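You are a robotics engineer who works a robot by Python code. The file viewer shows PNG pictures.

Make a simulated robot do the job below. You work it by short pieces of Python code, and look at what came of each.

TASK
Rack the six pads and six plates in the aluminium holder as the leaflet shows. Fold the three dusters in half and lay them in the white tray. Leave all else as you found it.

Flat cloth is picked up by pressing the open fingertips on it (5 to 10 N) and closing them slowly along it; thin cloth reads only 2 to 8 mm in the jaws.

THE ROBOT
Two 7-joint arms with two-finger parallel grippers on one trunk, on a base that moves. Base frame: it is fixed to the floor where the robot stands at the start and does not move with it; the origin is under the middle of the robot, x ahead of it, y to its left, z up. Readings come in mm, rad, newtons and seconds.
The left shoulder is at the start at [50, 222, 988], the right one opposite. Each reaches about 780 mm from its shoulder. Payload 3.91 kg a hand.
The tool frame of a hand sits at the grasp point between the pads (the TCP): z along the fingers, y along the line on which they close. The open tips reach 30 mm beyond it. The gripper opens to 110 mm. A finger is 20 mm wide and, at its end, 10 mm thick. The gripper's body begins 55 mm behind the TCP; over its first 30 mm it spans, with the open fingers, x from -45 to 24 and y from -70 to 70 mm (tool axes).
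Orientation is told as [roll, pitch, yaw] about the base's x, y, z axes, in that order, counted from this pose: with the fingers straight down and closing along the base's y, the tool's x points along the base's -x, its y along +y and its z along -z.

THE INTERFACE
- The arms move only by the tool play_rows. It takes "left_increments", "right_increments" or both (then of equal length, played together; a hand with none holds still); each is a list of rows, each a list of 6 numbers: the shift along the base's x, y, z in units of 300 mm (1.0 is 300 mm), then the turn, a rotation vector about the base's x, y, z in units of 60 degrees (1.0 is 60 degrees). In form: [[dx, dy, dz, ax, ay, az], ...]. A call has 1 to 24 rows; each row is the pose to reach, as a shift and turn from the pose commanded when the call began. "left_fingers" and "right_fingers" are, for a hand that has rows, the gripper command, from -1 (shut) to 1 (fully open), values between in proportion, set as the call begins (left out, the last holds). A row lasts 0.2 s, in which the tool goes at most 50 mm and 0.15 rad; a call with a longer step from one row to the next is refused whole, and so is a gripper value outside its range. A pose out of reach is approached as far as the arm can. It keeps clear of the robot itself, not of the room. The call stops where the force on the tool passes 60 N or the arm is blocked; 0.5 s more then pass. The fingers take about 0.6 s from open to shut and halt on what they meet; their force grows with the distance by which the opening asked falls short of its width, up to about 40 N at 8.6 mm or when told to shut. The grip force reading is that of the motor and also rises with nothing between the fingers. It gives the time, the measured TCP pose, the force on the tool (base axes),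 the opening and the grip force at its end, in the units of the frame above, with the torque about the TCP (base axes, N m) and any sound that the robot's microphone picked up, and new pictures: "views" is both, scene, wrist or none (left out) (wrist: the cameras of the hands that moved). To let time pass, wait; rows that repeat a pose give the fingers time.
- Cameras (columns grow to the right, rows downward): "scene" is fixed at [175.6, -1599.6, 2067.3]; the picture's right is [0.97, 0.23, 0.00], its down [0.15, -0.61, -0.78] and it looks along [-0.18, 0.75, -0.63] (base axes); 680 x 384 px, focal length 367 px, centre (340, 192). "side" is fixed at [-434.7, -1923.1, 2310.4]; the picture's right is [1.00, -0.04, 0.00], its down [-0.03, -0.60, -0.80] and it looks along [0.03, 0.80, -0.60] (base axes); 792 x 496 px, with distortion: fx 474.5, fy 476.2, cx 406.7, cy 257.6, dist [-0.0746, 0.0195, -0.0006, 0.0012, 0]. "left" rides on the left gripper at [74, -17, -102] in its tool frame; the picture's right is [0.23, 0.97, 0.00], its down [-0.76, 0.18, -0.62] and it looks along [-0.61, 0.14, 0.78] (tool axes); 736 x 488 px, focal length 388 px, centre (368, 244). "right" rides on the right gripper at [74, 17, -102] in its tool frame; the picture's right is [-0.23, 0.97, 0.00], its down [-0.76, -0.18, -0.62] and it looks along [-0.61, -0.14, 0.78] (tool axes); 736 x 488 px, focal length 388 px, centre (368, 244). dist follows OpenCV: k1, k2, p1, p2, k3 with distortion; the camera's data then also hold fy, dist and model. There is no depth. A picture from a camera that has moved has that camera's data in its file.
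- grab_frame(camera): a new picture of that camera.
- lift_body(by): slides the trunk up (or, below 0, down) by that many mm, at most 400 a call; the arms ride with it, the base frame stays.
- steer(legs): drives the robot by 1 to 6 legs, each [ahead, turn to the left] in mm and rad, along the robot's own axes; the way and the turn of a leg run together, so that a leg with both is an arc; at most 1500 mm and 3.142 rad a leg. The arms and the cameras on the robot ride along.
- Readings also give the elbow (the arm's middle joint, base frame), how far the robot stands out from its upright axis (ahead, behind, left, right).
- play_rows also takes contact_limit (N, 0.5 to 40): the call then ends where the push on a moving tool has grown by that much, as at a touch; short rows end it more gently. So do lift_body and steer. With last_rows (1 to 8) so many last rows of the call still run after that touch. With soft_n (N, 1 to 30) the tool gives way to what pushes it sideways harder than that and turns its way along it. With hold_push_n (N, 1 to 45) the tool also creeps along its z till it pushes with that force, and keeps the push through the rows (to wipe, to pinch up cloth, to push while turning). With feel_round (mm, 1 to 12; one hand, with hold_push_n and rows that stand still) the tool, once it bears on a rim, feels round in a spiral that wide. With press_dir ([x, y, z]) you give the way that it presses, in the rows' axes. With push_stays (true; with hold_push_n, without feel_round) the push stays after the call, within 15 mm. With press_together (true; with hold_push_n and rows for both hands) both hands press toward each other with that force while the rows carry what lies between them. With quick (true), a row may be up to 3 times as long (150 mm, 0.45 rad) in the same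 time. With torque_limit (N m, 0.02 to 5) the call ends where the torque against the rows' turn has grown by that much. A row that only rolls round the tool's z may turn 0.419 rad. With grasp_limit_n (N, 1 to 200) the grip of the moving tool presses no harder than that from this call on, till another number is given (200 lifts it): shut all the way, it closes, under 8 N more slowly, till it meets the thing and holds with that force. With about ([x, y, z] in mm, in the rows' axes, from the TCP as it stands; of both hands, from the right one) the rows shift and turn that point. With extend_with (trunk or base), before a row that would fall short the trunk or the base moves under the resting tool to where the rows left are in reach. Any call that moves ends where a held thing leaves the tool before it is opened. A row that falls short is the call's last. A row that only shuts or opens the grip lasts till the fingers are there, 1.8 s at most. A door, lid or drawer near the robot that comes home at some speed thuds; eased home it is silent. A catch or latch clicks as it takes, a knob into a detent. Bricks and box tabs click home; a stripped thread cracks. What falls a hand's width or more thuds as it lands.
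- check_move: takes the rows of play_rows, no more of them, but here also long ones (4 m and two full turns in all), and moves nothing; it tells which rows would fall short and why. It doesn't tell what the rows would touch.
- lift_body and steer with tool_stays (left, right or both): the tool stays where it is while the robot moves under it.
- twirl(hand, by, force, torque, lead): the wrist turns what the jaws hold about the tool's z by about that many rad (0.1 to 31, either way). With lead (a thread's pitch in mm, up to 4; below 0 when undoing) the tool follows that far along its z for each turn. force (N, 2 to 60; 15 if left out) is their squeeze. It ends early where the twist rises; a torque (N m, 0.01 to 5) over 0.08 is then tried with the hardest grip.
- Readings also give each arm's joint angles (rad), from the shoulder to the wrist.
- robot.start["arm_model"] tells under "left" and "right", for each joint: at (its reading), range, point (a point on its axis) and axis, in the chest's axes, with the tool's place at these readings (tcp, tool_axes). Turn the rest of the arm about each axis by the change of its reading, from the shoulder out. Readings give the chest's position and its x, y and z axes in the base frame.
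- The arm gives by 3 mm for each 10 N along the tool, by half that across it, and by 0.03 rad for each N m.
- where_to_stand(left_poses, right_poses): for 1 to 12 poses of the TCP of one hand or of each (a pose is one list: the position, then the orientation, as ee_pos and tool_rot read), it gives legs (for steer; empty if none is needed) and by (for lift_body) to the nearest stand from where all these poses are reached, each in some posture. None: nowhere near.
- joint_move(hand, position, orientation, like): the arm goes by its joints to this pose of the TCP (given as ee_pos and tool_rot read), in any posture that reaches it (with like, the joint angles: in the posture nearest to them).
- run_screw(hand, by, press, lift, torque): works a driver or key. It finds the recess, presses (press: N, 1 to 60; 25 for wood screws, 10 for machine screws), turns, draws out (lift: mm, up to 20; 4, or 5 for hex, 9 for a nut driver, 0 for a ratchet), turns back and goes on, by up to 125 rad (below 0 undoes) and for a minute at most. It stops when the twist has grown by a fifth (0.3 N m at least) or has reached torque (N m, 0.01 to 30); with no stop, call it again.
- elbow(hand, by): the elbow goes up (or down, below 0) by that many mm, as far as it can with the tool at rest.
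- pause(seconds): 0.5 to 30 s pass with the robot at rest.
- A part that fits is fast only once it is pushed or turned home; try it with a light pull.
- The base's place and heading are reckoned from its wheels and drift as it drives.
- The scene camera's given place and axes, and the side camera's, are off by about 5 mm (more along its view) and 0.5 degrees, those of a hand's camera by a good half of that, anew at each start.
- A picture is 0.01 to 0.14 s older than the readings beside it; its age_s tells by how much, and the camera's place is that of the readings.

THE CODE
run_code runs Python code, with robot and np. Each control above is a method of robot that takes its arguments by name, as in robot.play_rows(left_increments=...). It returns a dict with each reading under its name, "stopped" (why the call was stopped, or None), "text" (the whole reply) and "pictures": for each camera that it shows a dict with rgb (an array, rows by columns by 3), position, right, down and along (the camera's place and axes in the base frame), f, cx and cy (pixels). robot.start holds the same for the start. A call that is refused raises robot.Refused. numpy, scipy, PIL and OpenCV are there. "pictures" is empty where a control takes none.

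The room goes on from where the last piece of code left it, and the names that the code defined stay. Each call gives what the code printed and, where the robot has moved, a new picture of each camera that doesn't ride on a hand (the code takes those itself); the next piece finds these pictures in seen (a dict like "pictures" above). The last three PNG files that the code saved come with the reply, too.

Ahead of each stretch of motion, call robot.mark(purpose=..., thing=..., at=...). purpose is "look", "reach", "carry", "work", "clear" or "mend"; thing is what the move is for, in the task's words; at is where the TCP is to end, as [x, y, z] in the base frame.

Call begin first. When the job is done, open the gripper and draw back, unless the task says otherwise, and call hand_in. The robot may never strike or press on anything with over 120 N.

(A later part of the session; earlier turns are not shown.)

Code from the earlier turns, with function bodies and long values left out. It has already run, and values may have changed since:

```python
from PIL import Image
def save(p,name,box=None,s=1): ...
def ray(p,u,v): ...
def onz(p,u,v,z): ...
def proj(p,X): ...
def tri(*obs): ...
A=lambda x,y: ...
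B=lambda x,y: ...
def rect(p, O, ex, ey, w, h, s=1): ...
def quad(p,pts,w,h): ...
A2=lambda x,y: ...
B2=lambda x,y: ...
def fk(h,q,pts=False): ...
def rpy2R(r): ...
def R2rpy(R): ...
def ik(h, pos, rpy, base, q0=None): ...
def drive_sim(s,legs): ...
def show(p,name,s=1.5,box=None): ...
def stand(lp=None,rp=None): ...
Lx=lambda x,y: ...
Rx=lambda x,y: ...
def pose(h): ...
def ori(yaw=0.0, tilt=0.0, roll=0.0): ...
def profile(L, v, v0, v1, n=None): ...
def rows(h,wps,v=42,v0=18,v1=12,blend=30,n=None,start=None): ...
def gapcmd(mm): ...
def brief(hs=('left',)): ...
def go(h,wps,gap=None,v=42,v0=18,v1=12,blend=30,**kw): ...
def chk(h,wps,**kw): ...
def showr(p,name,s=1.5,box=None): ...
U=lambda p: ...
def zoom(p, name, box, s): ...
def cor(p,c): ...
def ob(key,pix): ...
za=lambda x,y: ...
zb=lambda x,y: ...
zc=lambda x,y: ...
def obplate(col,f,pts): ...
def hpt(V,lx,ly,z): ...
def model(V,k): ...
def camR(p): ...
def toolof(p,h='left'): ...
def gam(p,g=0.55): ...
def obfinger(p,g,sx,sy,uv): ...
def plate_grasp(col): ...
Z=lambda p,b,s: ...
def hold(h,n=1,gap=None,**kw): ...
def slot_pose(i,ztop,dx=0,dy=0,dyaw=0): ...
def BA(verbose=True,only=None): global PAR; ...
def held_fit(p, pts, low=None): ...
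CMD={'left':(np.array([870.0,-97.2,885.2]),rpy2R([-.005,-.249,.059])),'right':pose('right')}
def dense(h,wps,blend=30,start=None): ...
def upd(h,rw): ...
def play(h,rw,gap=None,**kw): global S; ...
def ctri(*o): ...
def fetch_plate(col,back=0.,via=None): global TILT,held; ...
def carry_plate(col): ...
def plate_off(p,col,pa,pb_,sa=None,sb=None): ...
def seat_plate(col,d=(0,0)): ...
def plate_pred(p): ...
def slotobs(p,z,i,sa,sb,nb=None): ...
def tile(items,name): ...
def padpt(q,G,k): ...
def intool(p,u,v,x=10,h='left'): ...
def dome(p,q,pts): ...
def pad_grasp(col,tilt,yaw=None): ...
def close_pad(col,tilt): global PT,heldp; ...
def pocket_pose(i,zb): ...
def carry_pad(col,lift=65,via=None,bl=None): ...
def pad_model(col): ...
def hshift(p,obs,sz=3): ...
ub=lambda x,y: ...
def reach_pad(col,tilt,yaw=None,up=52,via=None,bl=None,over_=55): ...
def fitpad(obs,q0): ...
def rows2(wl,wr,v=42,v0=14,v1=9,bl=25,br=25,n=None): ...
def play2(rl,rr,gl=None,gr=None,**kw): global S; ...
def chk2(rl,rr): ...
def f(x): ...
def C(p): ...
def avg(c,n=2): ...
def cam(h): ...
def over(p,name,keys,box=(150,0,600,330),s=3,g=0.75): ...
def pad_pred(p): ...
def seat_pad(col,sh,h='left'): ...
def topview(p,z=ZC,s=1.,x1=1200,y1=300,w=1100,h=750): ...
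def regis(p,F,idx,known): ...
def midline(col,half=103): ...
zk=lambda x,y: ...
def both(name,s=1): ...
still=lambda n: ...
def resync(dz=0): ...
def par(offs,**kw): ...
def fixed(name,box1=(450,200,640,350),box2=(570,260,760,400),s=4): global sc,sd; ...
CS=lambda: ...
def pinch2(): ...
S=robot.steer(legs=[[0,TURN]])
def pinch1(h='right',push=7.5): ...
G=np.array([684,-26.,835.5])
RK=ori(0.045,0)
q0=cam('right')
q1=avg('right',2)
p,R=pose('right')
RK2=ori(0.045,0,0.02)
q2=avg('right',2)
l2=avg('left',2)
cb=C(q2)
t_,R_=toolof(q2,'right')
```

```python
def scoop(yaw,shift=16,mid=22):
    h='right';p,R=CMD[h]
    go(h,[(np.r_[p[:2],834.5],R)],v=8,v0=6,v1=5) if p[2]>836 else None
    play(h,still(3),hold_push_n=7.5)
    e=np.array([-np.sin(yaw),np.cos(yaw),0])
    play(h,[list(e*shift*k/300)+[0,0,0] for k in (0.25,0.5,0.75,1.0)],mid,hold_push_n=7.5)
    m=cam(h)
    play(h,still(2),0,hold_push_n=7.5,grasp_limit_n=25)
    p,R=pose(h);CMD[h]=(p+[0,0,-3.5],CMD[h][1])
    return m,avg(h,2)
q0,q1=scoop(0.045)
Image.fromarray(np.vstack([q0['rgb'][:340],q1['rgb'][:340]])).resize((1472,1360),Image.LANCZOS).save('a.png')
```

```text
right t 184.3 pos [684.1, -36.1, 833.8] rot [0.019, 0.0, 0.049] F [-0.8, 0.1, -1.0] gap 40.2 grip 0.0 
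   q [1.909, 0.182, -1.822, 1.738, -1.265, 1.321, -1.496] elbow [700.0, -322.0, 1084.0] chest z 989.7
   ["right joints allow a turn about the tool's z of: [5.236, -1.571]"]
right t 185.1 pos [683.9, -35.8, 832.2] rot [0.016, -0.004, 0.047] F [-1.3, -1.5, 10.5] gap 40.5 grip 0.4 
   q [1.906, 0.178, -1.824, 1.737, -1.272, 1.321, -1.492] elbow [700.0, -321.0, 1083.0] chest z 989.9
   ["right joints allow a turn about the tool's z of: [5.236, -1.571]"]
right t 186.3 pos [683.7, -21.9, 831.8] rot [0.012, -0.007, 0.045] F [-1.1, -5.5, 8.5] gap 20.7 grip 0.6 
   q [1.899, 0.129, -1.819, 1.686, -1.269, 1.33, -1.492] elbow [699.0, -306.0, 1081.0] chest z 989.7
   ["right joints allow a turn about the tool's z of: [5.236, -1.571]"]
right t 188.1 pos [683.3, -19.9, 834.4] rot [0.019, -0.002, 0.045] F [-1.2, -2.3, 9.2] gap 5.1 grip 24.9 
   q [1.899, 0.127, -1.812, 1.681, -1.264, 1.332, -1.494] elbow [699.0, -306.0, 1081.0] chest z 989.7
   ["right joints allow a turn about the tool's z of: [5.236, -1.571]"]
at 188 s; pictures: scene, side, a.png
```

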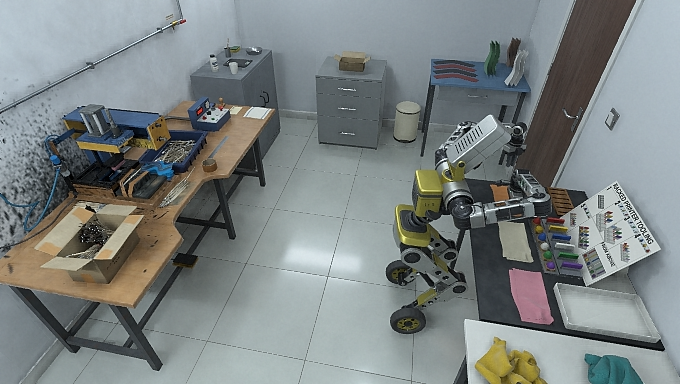

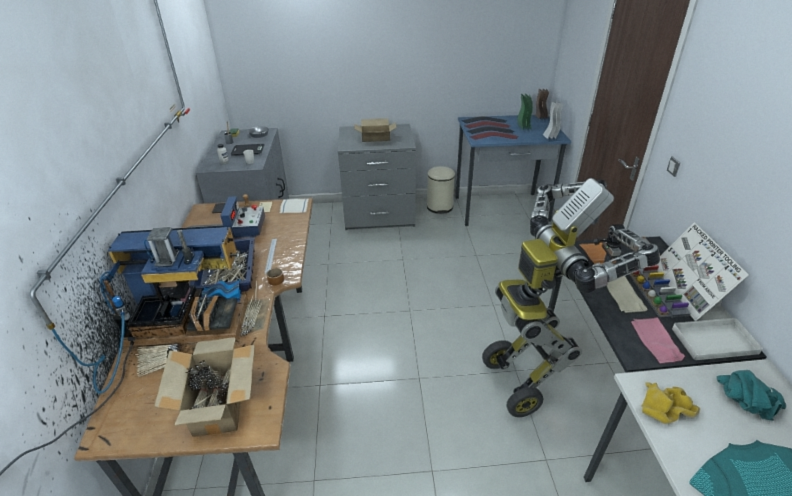

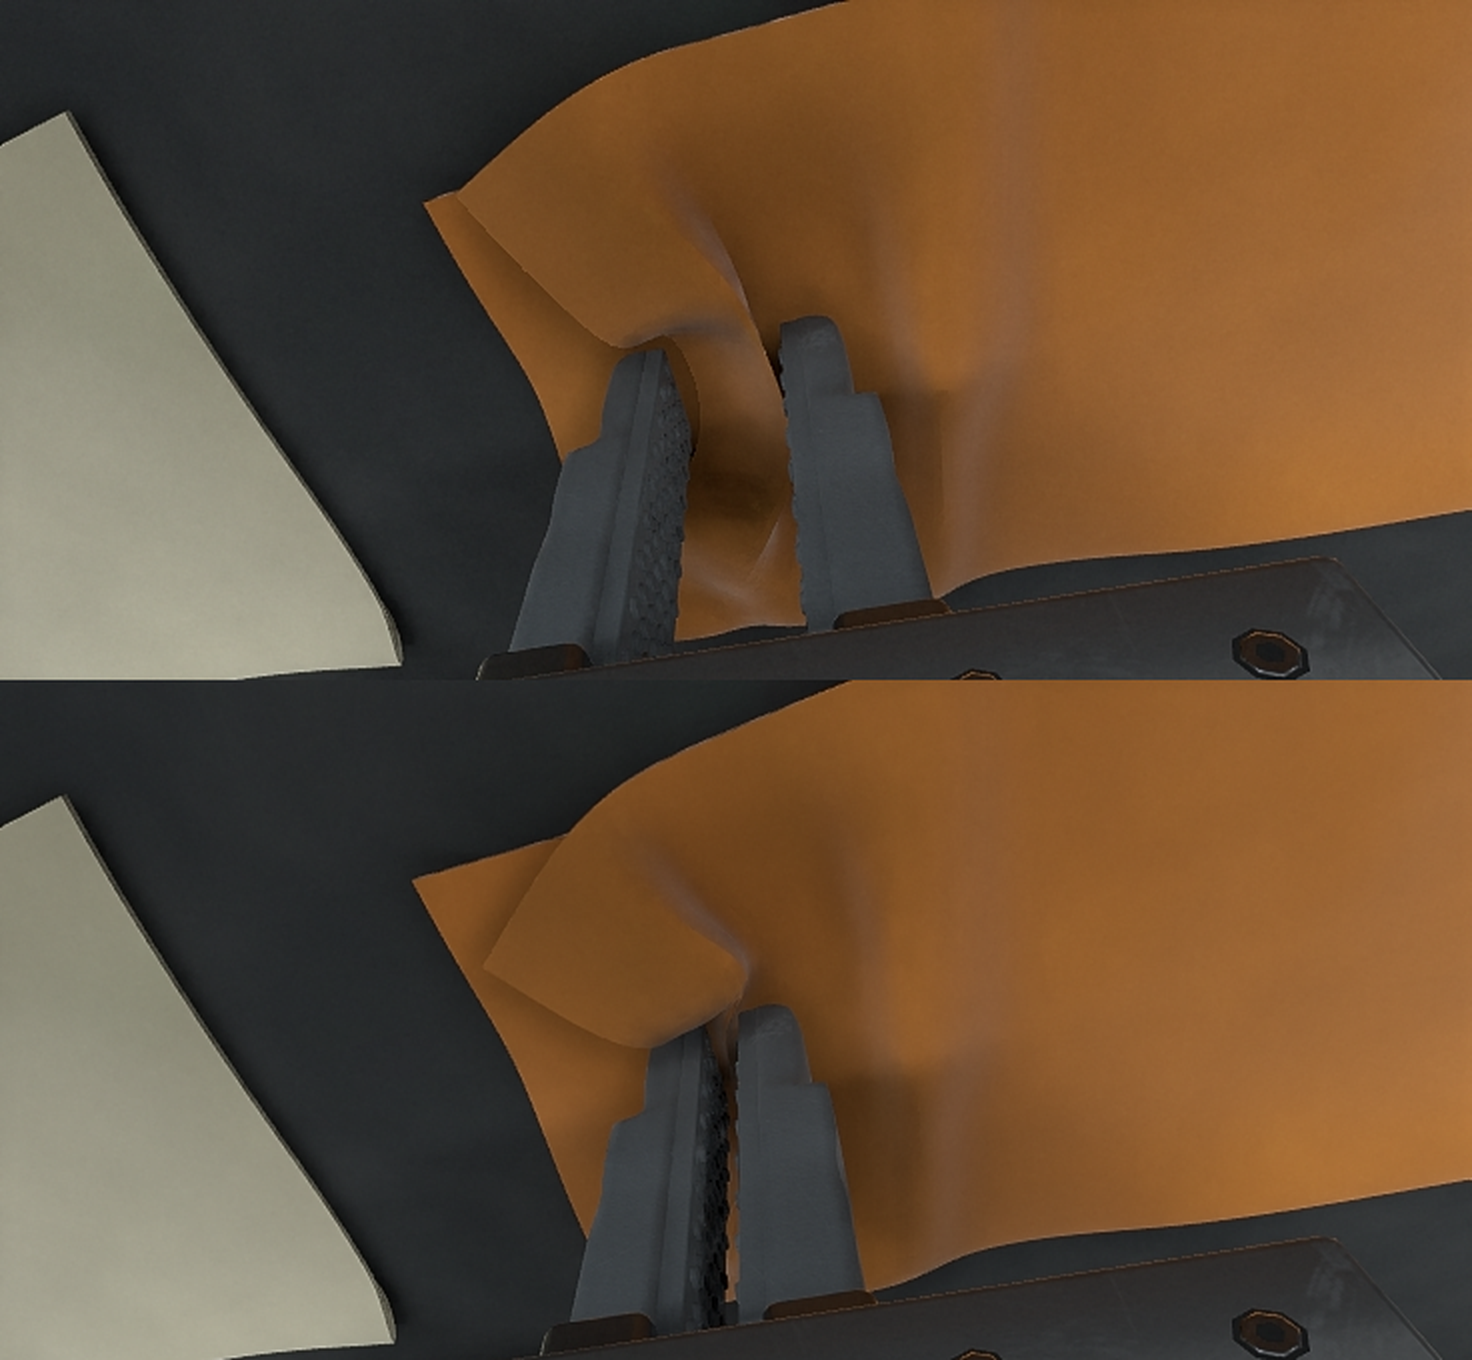

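```python
cb=C(q1);print([onz(cb,x/2,y/2,801.4) for x,y in ((412,200),(520,395),(560,490),(588,560))])
cb=C(q0);print([onz(cb,x/2,y/2,801.4) for x,y in ((424,203),(520,365),(548,420),(561,460))])
robot.mark(purpose='carry',thing='the folded orange duster',at=[905,-580,838])
p,R=CMD['right']
go('right',[(p+[0,0,28],R)],v=10,v0=8,v1=6)
q2=avg('right',2);show(q2,'a.png',2,(0,0,736,340));fixed('b.png',(470,160,580,240),(570,225,680,305),7)
```

```text
[array([639.7, -66.7, 801.4]), array([680. , -62.6, 801.4]), array([705.1, -62.6, 801.4]), array([726.9, -63. , 801.4])]
[array([640.4, -65.9, 801.4]), array([672.8, -61.2, 801.4]), array([685.9, -60.1, 801.4]), array([696.1, -60.8, 801.4])]
right t 189.2 pos [683.9, -20.2, 857.3] rot [0.017, -0.003, 0.045] F [-2.0, -1.8, -1.5] gap 2.3 grip 24.0 
   q [1.932, 0.136, -1.775, 1.669, -1.229, 1.377, -1.506] elbow [696.0, -309.0, 1091.0] chest z 989.6
   ["right joints allow a turn about the tool's z of: [5.236, -1.571]"]
at 189 s; pictures: scene, side, a.png, b.png
```

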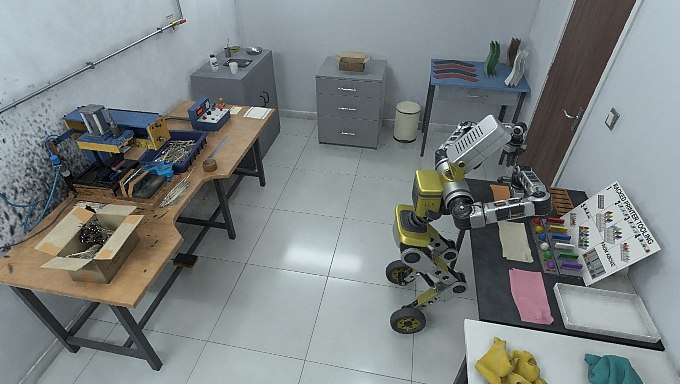

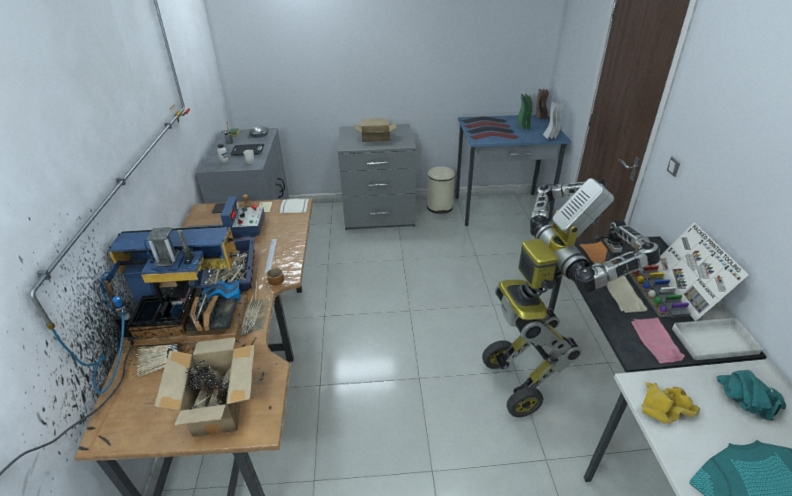

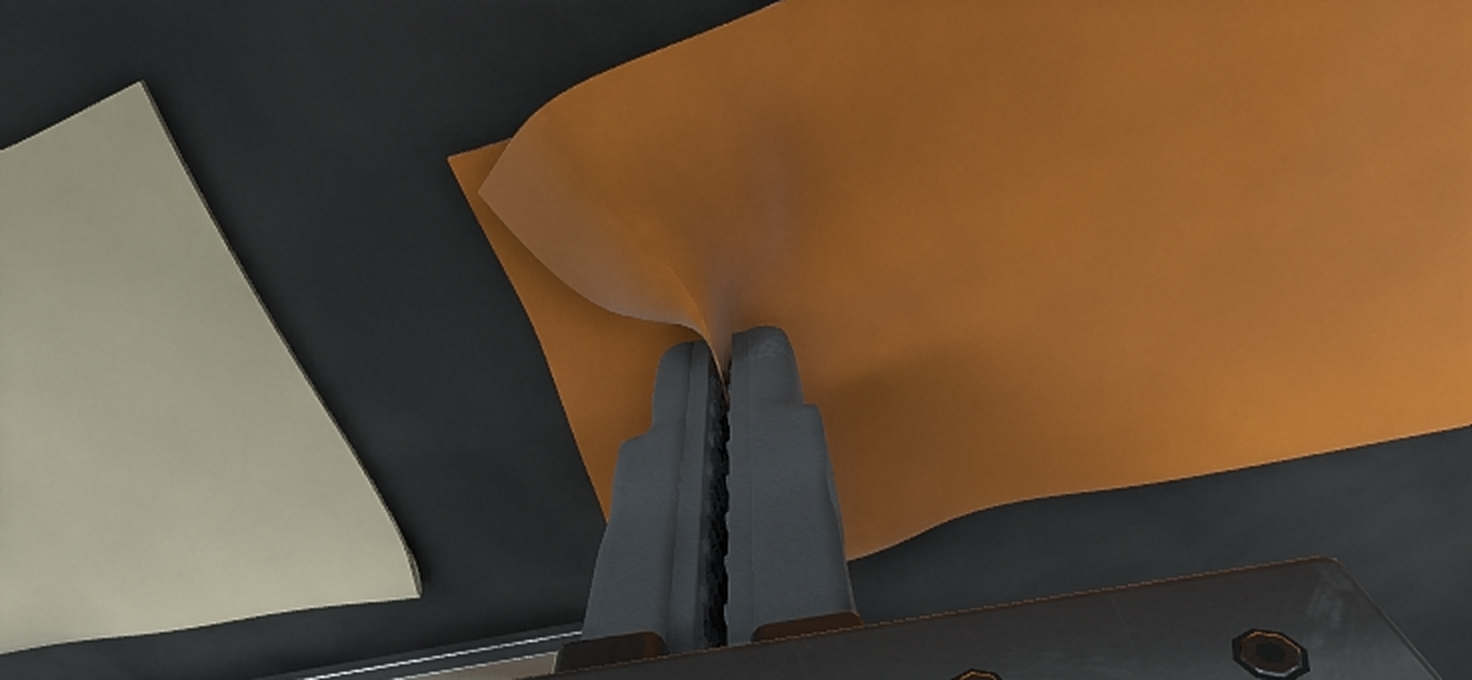

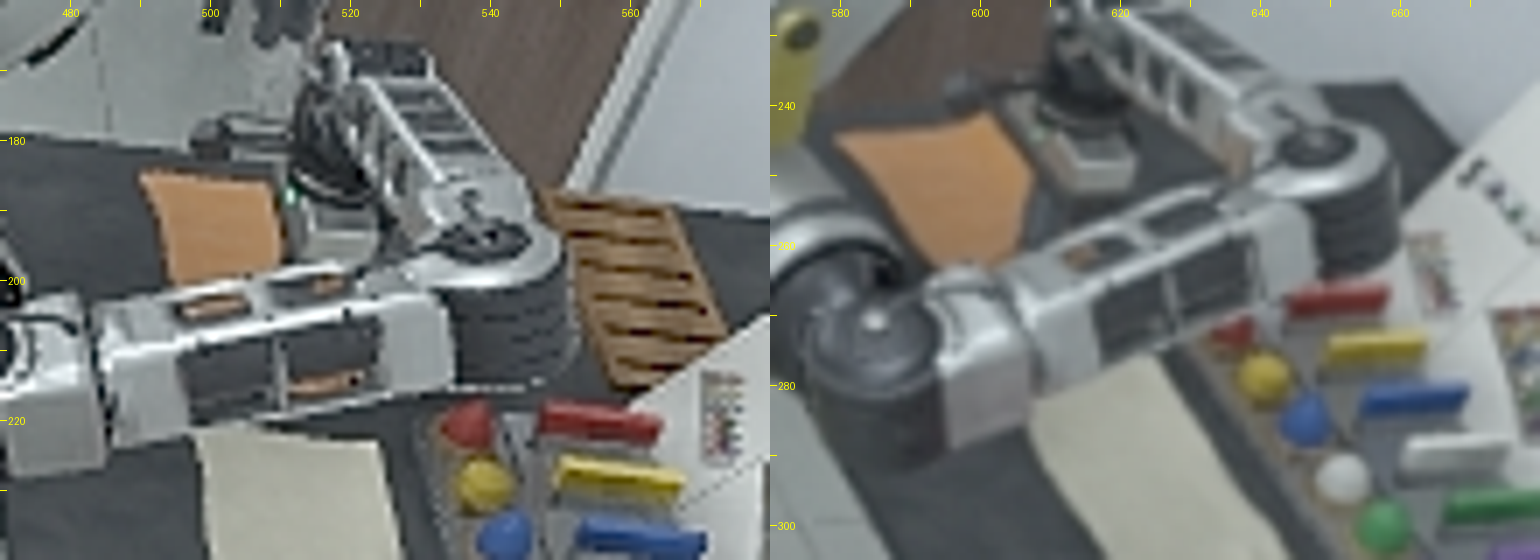

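```python
robot.mark(purpose='mend',thing='the folded orange duster, of which only the top layer was caught',at=[684,-46,832])
CMD['right']=(pose('right')[0],CMD['right'][1])
RK3=ori(0.045,0,0.045)
go('right',[(np.array([684,-22,837.]),RK3)],v=9,v0=7,v1=5)
hold('right',1,gap=40)
go('right',[(np.array([685,-48,838.]),RK3)],v=8,v0=6,v1=5)
q2=avg('right',2);show(q2,'a.png',2,(0,0,736,340))
t_,R_=toolof(q2,'right');print('outer finger inner face',t_+R_@[0,-(40.2+2.4)/2,29.8])
```

```text
right t 190.1 pos [683.9, -21.8, 838.9] rot [0.044, 0.0, 0.045] F [-2.3, -1.2, 4.4] gap 2.3 grip 23.6 
   q [1.897, 0.154, -1.794, 1.7, -1.269, 1.325, -1.494] elbow [700.0, -313.0, 1081.0] chest z 989.8
   ["right joints allow a turn about the tool's z of: [5.236, -1.571]"]
right t 191.0 pos [683.9, -21.8, 838.4] rot [0.042, 0.002, 0.045] F [-2.1, -0.7, -1.3] gap 40.5 grip 0.0 
   q [1.897, 0.154, -1.794, 1.7, -1.269, 1.325, -1.494] elbow [700.0, -313.0, 1080.0] chest z 989.7
   ["right joints allow a turn about the tool's z of: [5.236, -1.571]"]
right t 192.2 pos [684.5, -48.2, 837.9] rot [0.044, 0.0, 0.047] F [-0.7, 0.9, -0.3] gap 40.5 grip 0.1 
   q [1.904, 0.243, -1.801, 1.792, -1.283, 1.319, -1.491] elbow [702.0, -340.0, 1082.0] chest z 989.7
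   ["right joints allow a turn about the tool's z of: [5.236, -1.571]"]
outer finger inner face [685.3 -68.2 807.4]
at 192 s; pictures: scene, side, a.png
```

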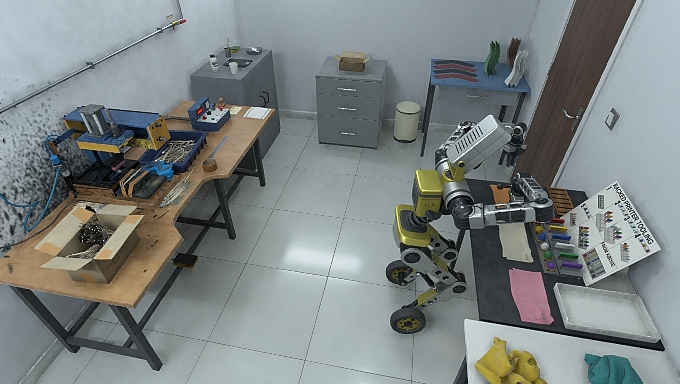

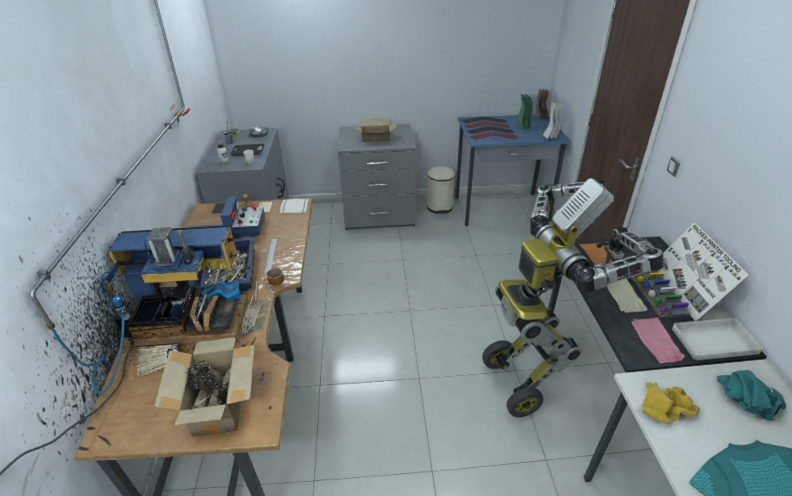

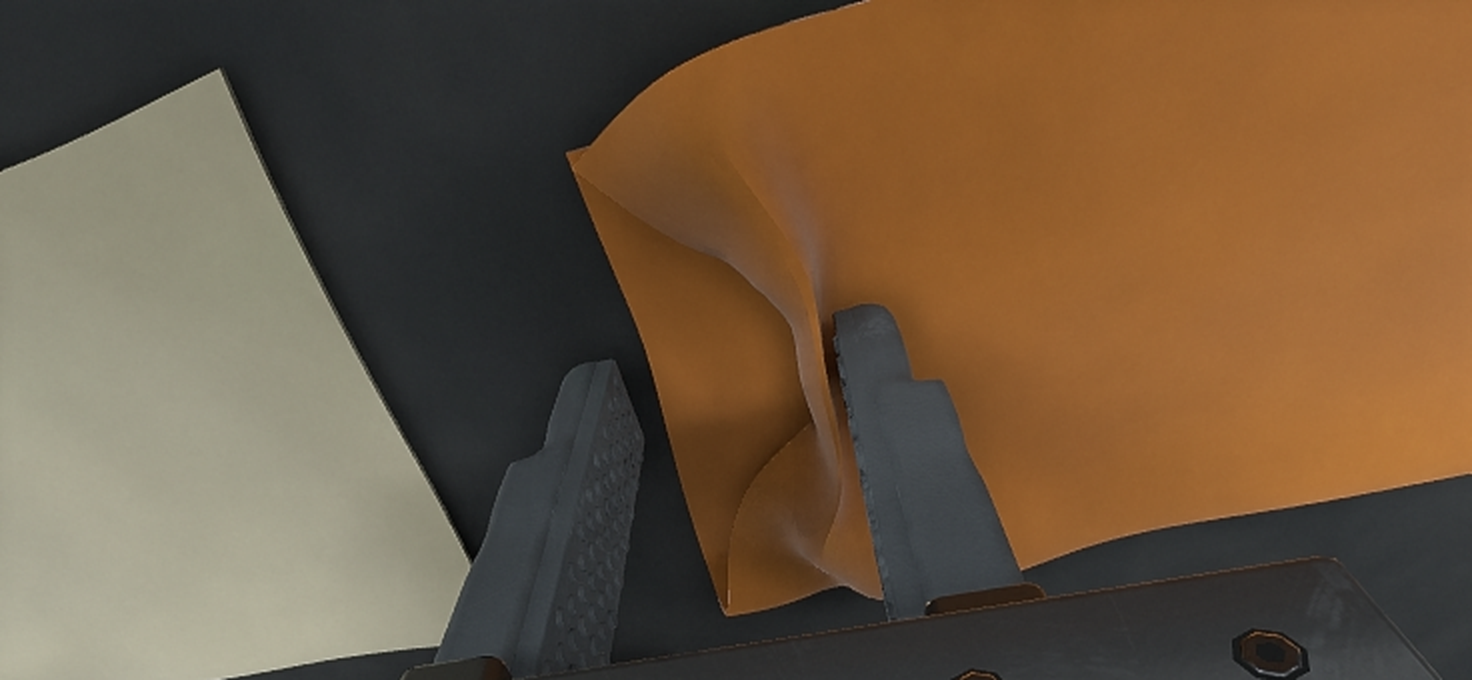

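```python
h='right';p,R=CMD[h]
go(h,[(np.r_[p[:2],834.],R)],v=8,v0=6,v1=5)
play(h,still(3),hold_push_n=8.5)
e=np.array([-np.sin(.045),np.cos(.045),0])
play(h,[list(e*16*k/300)+[0,0,0] for k in (0.25,0.5,0.75,1.0)],24,hold_push_n=8.5)
q0=avg(h,2);show(q0,'a.png',2,(0,0,736,340))
```

```text
right t 192.7 pos [684.7, -48.3, 833.9] rot [0.042, 0.002, 0.045] F [-1.9, 0.7, -0.2] gap 40.5 grip 0.1 
   q [1.899, 0.241, -1.808, 1.792, -1.292, 1.314, -1.489] elbow [702.0, -339.0, 1080.0] chest z 989.7
   ["right joints allow a turn about the tool's z of: [5.236, -1.571]"]
right t 193.5 pos [684.6, -48.1, 831.0] rot [0.039, -0.002, 0.045] F [-1.4, -1.4, 11.4] gap 40.5 grip 0.2 
   q [1.892, 0.236, -1.812, 1.791, -1.299, 1.312, -1.485] elbow [703.0, -338.0, 1078.0] chest z 989.9
   ["right joints allow a turn about the tool's z of: [5.236, -1.571]"]
right t 194.7 pos [684.2, -33.1, 831.1] rot [0.042, -0.003, 0.045] F [-1.8, -6.3, 8.1] gap 22.8 grip 0.0 
   q [1.885, 0.188, -1.803, 1.744, -1.297, 1.316, -1.482] elbow [702.0, -323.0, 1077.0] chest z 989.7
   ["right joints allow a turn about the tool's z of: [5.236, -1.571]"]
at 195 s; pictures: scene, side, a.png
```

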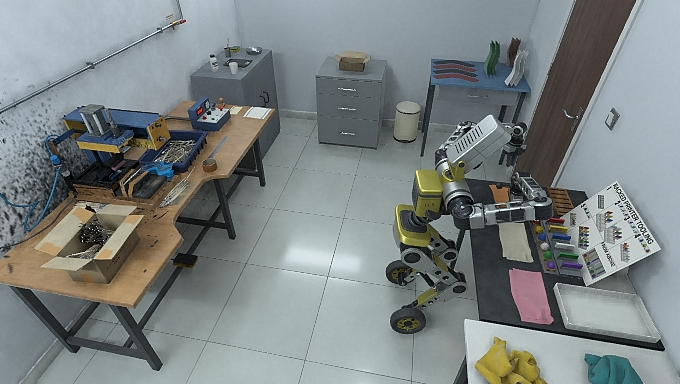

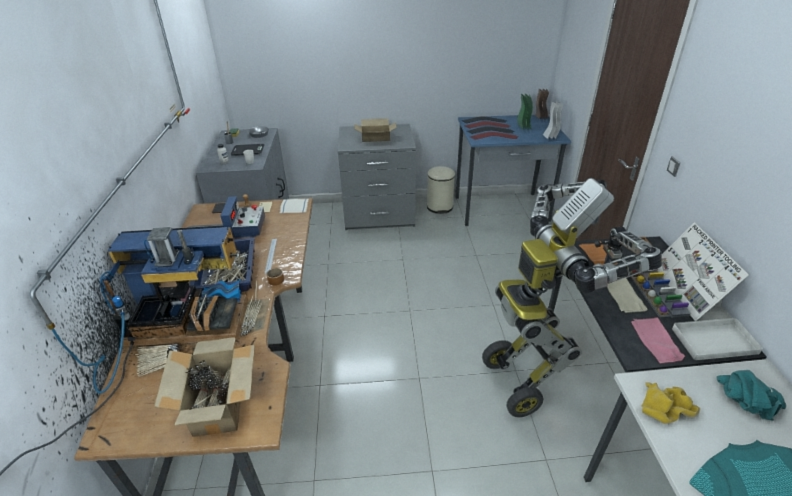

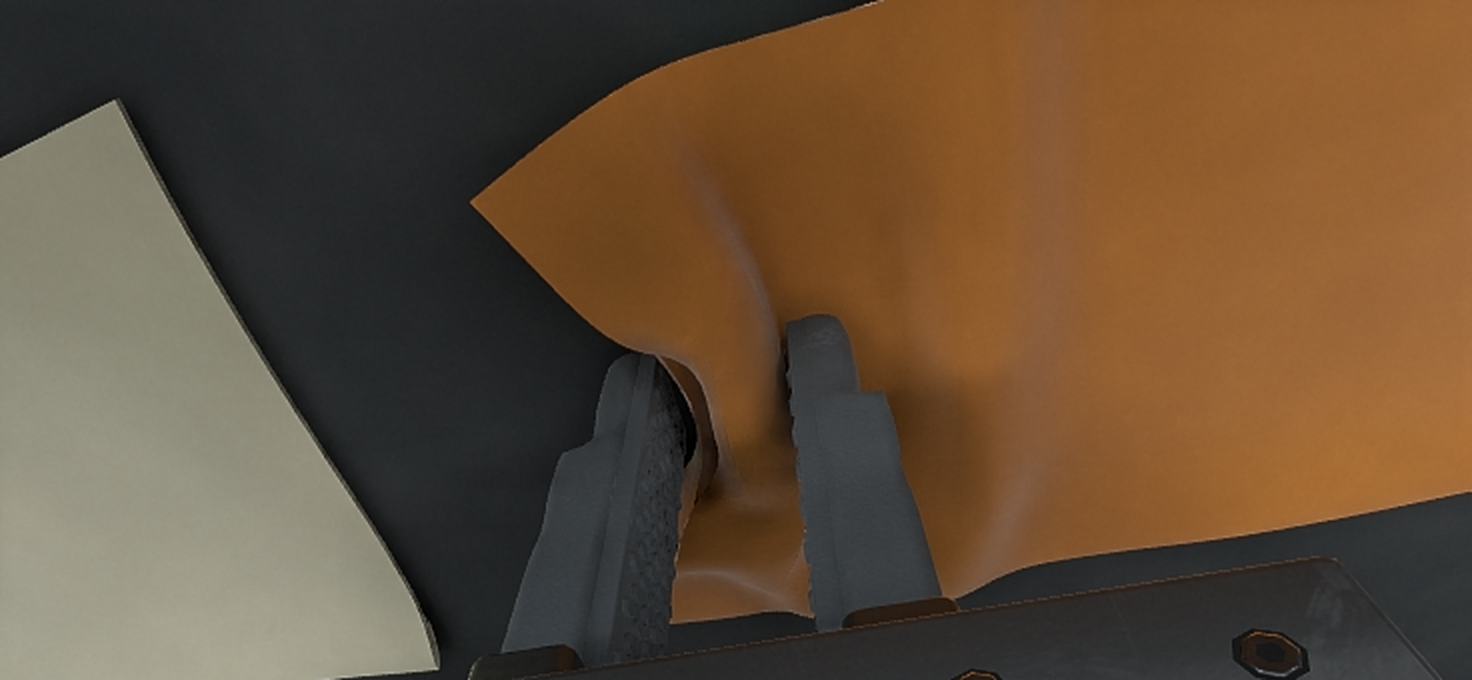

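```python
play(h,still(2),0,hold_push_n=8,grasp_limit_n=30)
p,R=pose(h);CMD[h]=(p+[0,0,-3.5],CMD[h][1])
q1=avg(h,2)
robot.mark(purpose='carry',thing='the folded orange duster',at=[895,-580,838])
go(h,[(p+[0,4,45],CMD[h][1])],v=14,v0=8,v1=10)
q2=avg(h,2)
Image.fromarray(np.vstack([q1['rgb'][:340],q2['rgb'][:340]])).resize((1472,1360),Image.LANCZOS).save('a.png')
```

```text
right t 196.1 pos [685.9, -29.8, 836.1] rot [0.058, -0.01, 0.04] F [2.8, 0.9, 12.1] gap 3.2 grip 38.6 
   q [1.89, 0.192, -1.794, 1.742, -1.299, 1.311, -1.48] elbow [702.0, -324.0, 1078.0] chest z 989.7
   ["right joints allow a turn about the tool's z of: [5.236, -1.571]"]
right t 197.5 pos [683.6, -27.7, 878.2] rot [0.047, 0.0, 0.042] F [-1.5, 0.2, -2.9] gap 3.2 grip 37.6 
   q [1.948, 0.187, -1.724, 1.7, -1.216, 1.403, -1.504] elbow [696.0, -324.0, 1096.0] chest z 989.7
   ["right joints allow a turn about the tool's z of: [5.236, -1.571]"]
at 198 s; pictures: scene, side, a.png
```

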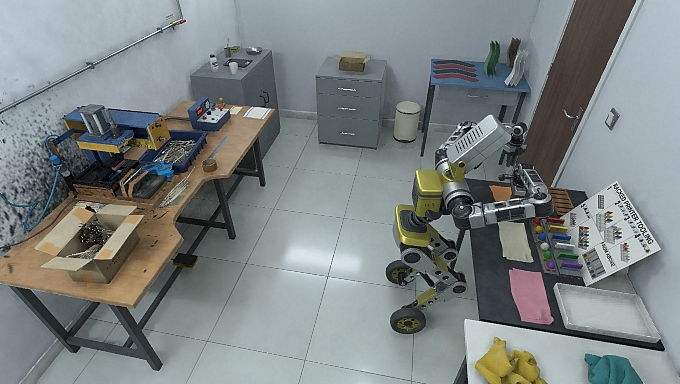

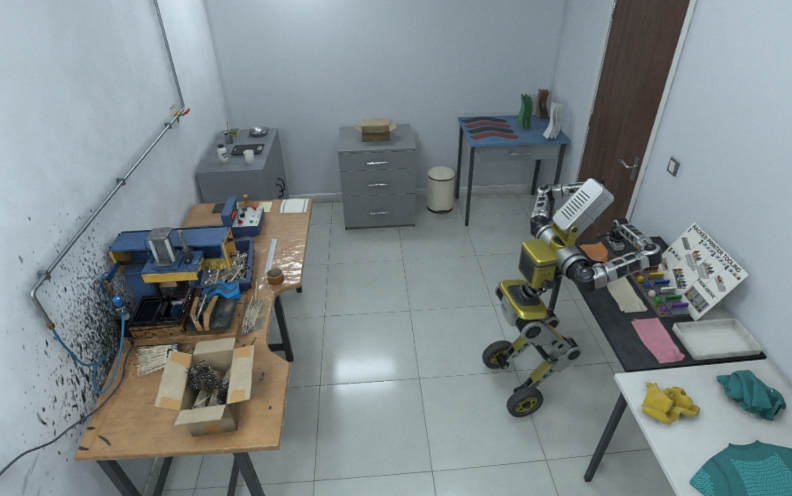

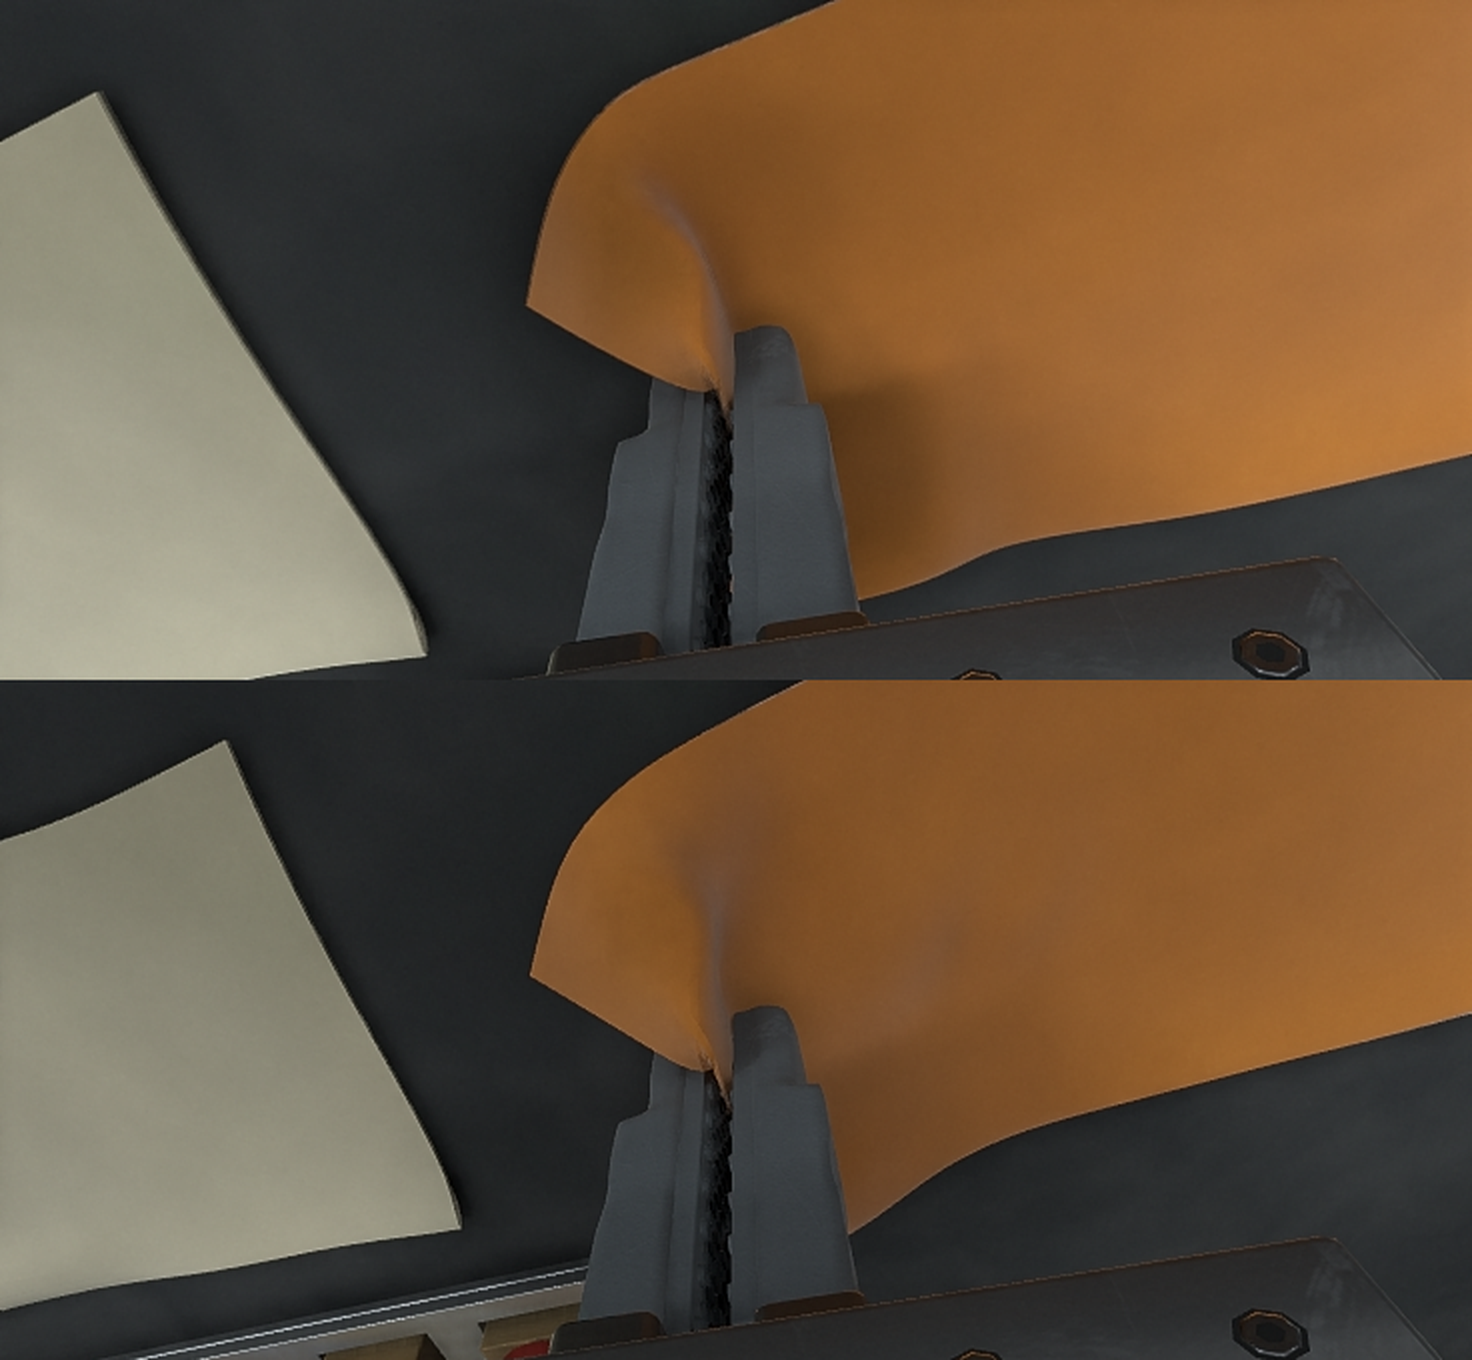

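```python
def tipw(p,yaw,roll,tilt=0):
    R=ori(yaw,tilt,roll);return (np.array(p,float)-R[:,2]*30,R)
CMD['right']=(pose('right')[0],CMD['right'][1])
wp=[tipw([690,-5,950],0.03,0.45),tipw([710,-50,1055],-0.15,0.85)]
chk('right',wp,v=30,v0=12,v1=8,blend=40)
go('right',wp,v=30,v0=12,v1=8,blend=40)
a_,b_=both('a.png');fixed('b.png',(450,130,640,300),(560,190,750,360))
```

```text
12 rows: every row is in reach
right t 200.3 pos [707.2, -72.5, 1074.0] rot [0.845, 0.002, -0.147] F [-2.3, 1.1, -2.8] gap 3.2 grip 37.1 
   q [2.033, 0.728, -1.372, 1.929, -1.143, 1.058, -1.443] elbow [661.0, -482.0, 1098.0] chest z 989.8
   ["right joints allow a turn about the tool's z of: [5.411, -1.571]"]
at 201 s; pictures: scene, side, a.png, b.png
```

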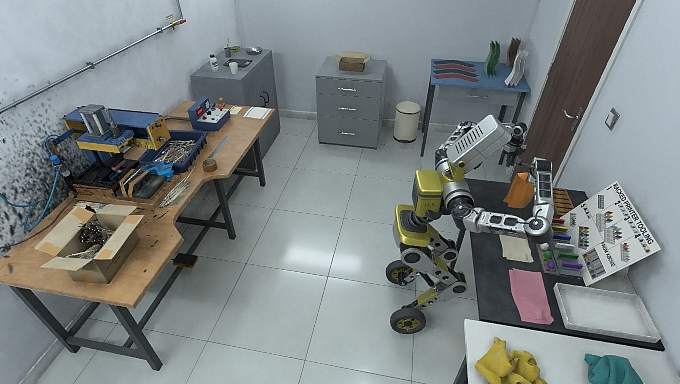

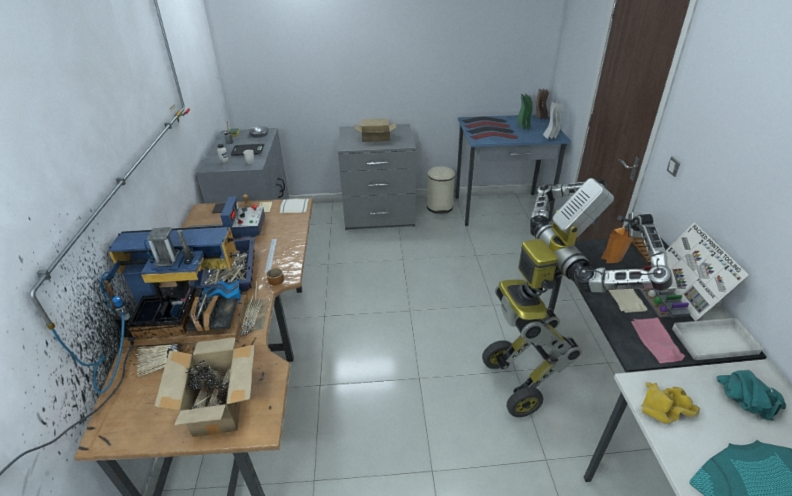

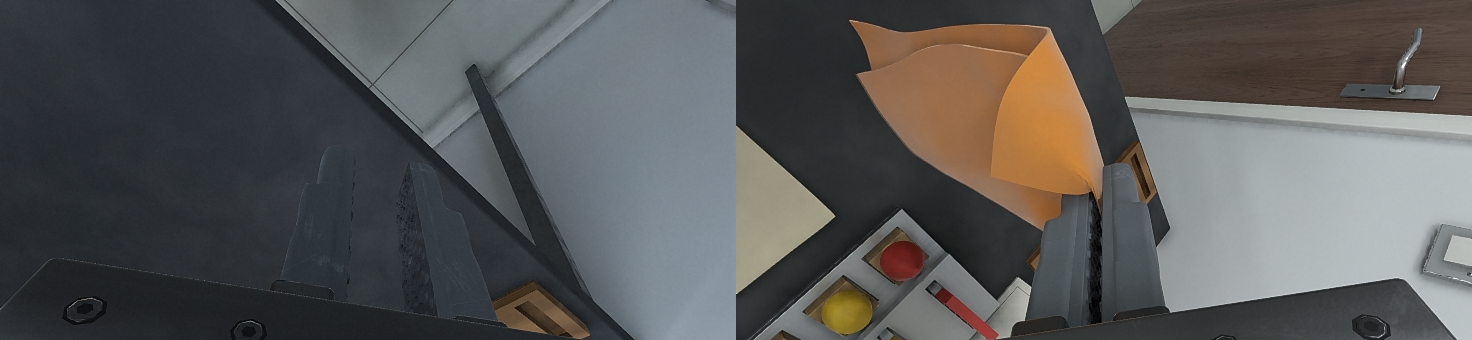

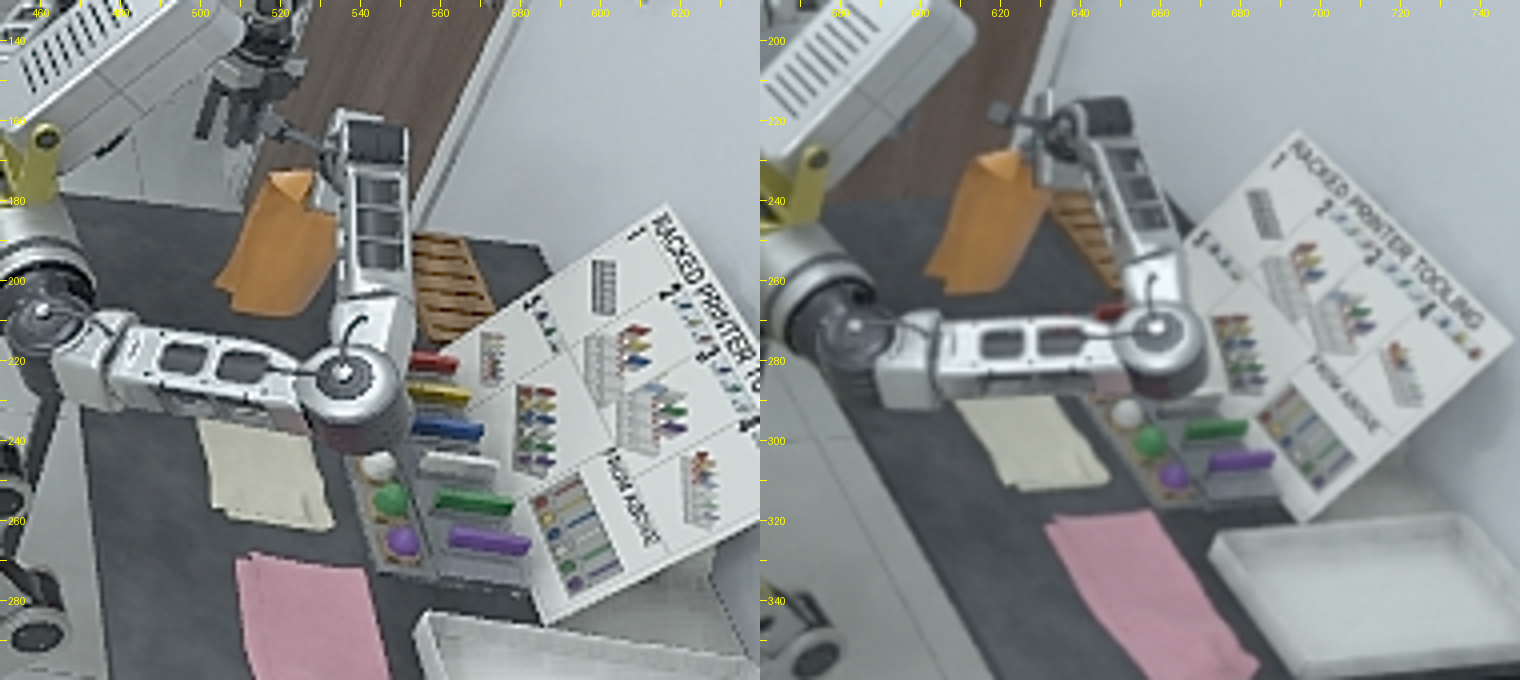

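```python
c1,c2=CS()
for a1,a2 in (((232,308),(945,294)),((297,315),(1003,290)),((214,286),(924,274))):
    print(tri((c1,450+a1[0]/4,130+a1[1]/4),(c2,560+(a2[0]-760)/4,190+a2[1]/4)))
TY=0.05;TC=np.array([972.5,-577.]);tx=np.array([np.cos(TY),np.sin(TY)]);ty=np.array([-np.sin(TY),np.cos(TY)])
def tray(u,z,v=0): return np.r_[TC+u*tx+v*ty,z]
YT=TY-np.pi/2
wp=[tipw([770,-470,1078],-1.0,0.95),tipw(tray(-70,1078),YT+0.1,1.05),tipw(tray(112,1045),YT,1.15)]
chk('right',wp,v=42,v0=10,v1=6,blend=[110,70])
q=S['right_joint angles']
for p,R in wp+[tipw(tray(20,930),YT,0.85),tipw(tray(-90,815),YT,0.4)]:
    q,e=ik('right',p,R2rpy(R),(322,-141.3,0.213,989),q0=q);print(p,np.round(q,2).tolist(),round(e,1))
```

```text
(array([673.3, -23.1, 825.9]), [0.2, 0.2])
(array([749.8, -25. , 831.5]), [0.5, 0.5])
(array([649.5,  -0.9, 841.2]), [1.0, 1.0])
22 rows: every row is in reach
[ 749.5 -483.2 1095.5] [2.14, 1.72, -1.23, 1.92, -1.24, 1.5, -1.59] 0.0
[ 876.9 -584.4 1092.9] [2.04, 1.57, -1.33, 1.57, -1.63, 1.22, -1.52] 0.0
[1057.  -572.8 1057.3] [1.82, 1.1, -1.4, 0.93, -1.69, 0.81, -1.61] 0.0
[ 970.  -577.1  949.8] [1.74, 1.39, -1.48, 1.36, -1.71, 0.98, -1.42] 0.0
[ 870.9 -582.1  842.6] [1.66, 1.53, -1.57, 1.54, -1.64, 1.27, -1.39] 0.0
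at 202 s; pictures: scene, side
```

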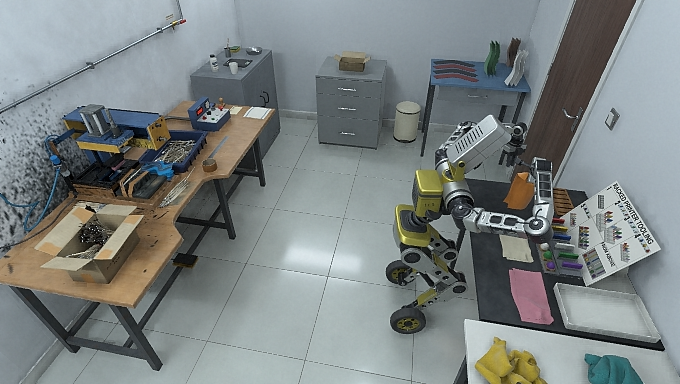

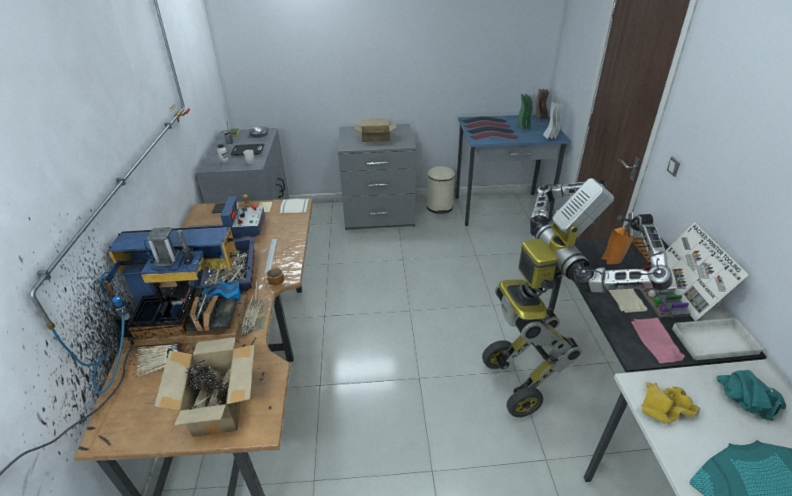

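```python
wp=[tipw([712,-110,1098],-0.28,0.9),tipw([745,-480,1102],-1.0,1.0),tipw(tray(-60,1098),YT+0.1,1.1),tipw(tray(97,1050),YT,1.1)]
rw=rows('right',wp,v=42,v0=10,v1=6,blend=[30,110,70]);print(len(rw),robot.check_move(right_increments=rw)['text'])
play('right',rw)
b_=avg('right',2);show(b_,'a.png',1.5,(0,0,736,340));fixed('b.png',(520,200,680,370),(630,240,790,400),5)
```

```text
22 every row is in reach
right t 207.1 pos [1043.0, -574.2, 1062.8] rot [1.094, -0.005, -1.518] F [-3.1, -0.5, 0.0] gap 3.0 grip 36.6 
   q [1.911, 1.124, -1.489, 0.96, -1.662, 0.88, -1.593] elbow [608.0, -572.0, 1039.0] chest z 988.2
   ["right joints allow a turn about the tool's z of: [4.538, -1.396]"]
at 208 s; pictures: scene, side, a.png, b.png
```

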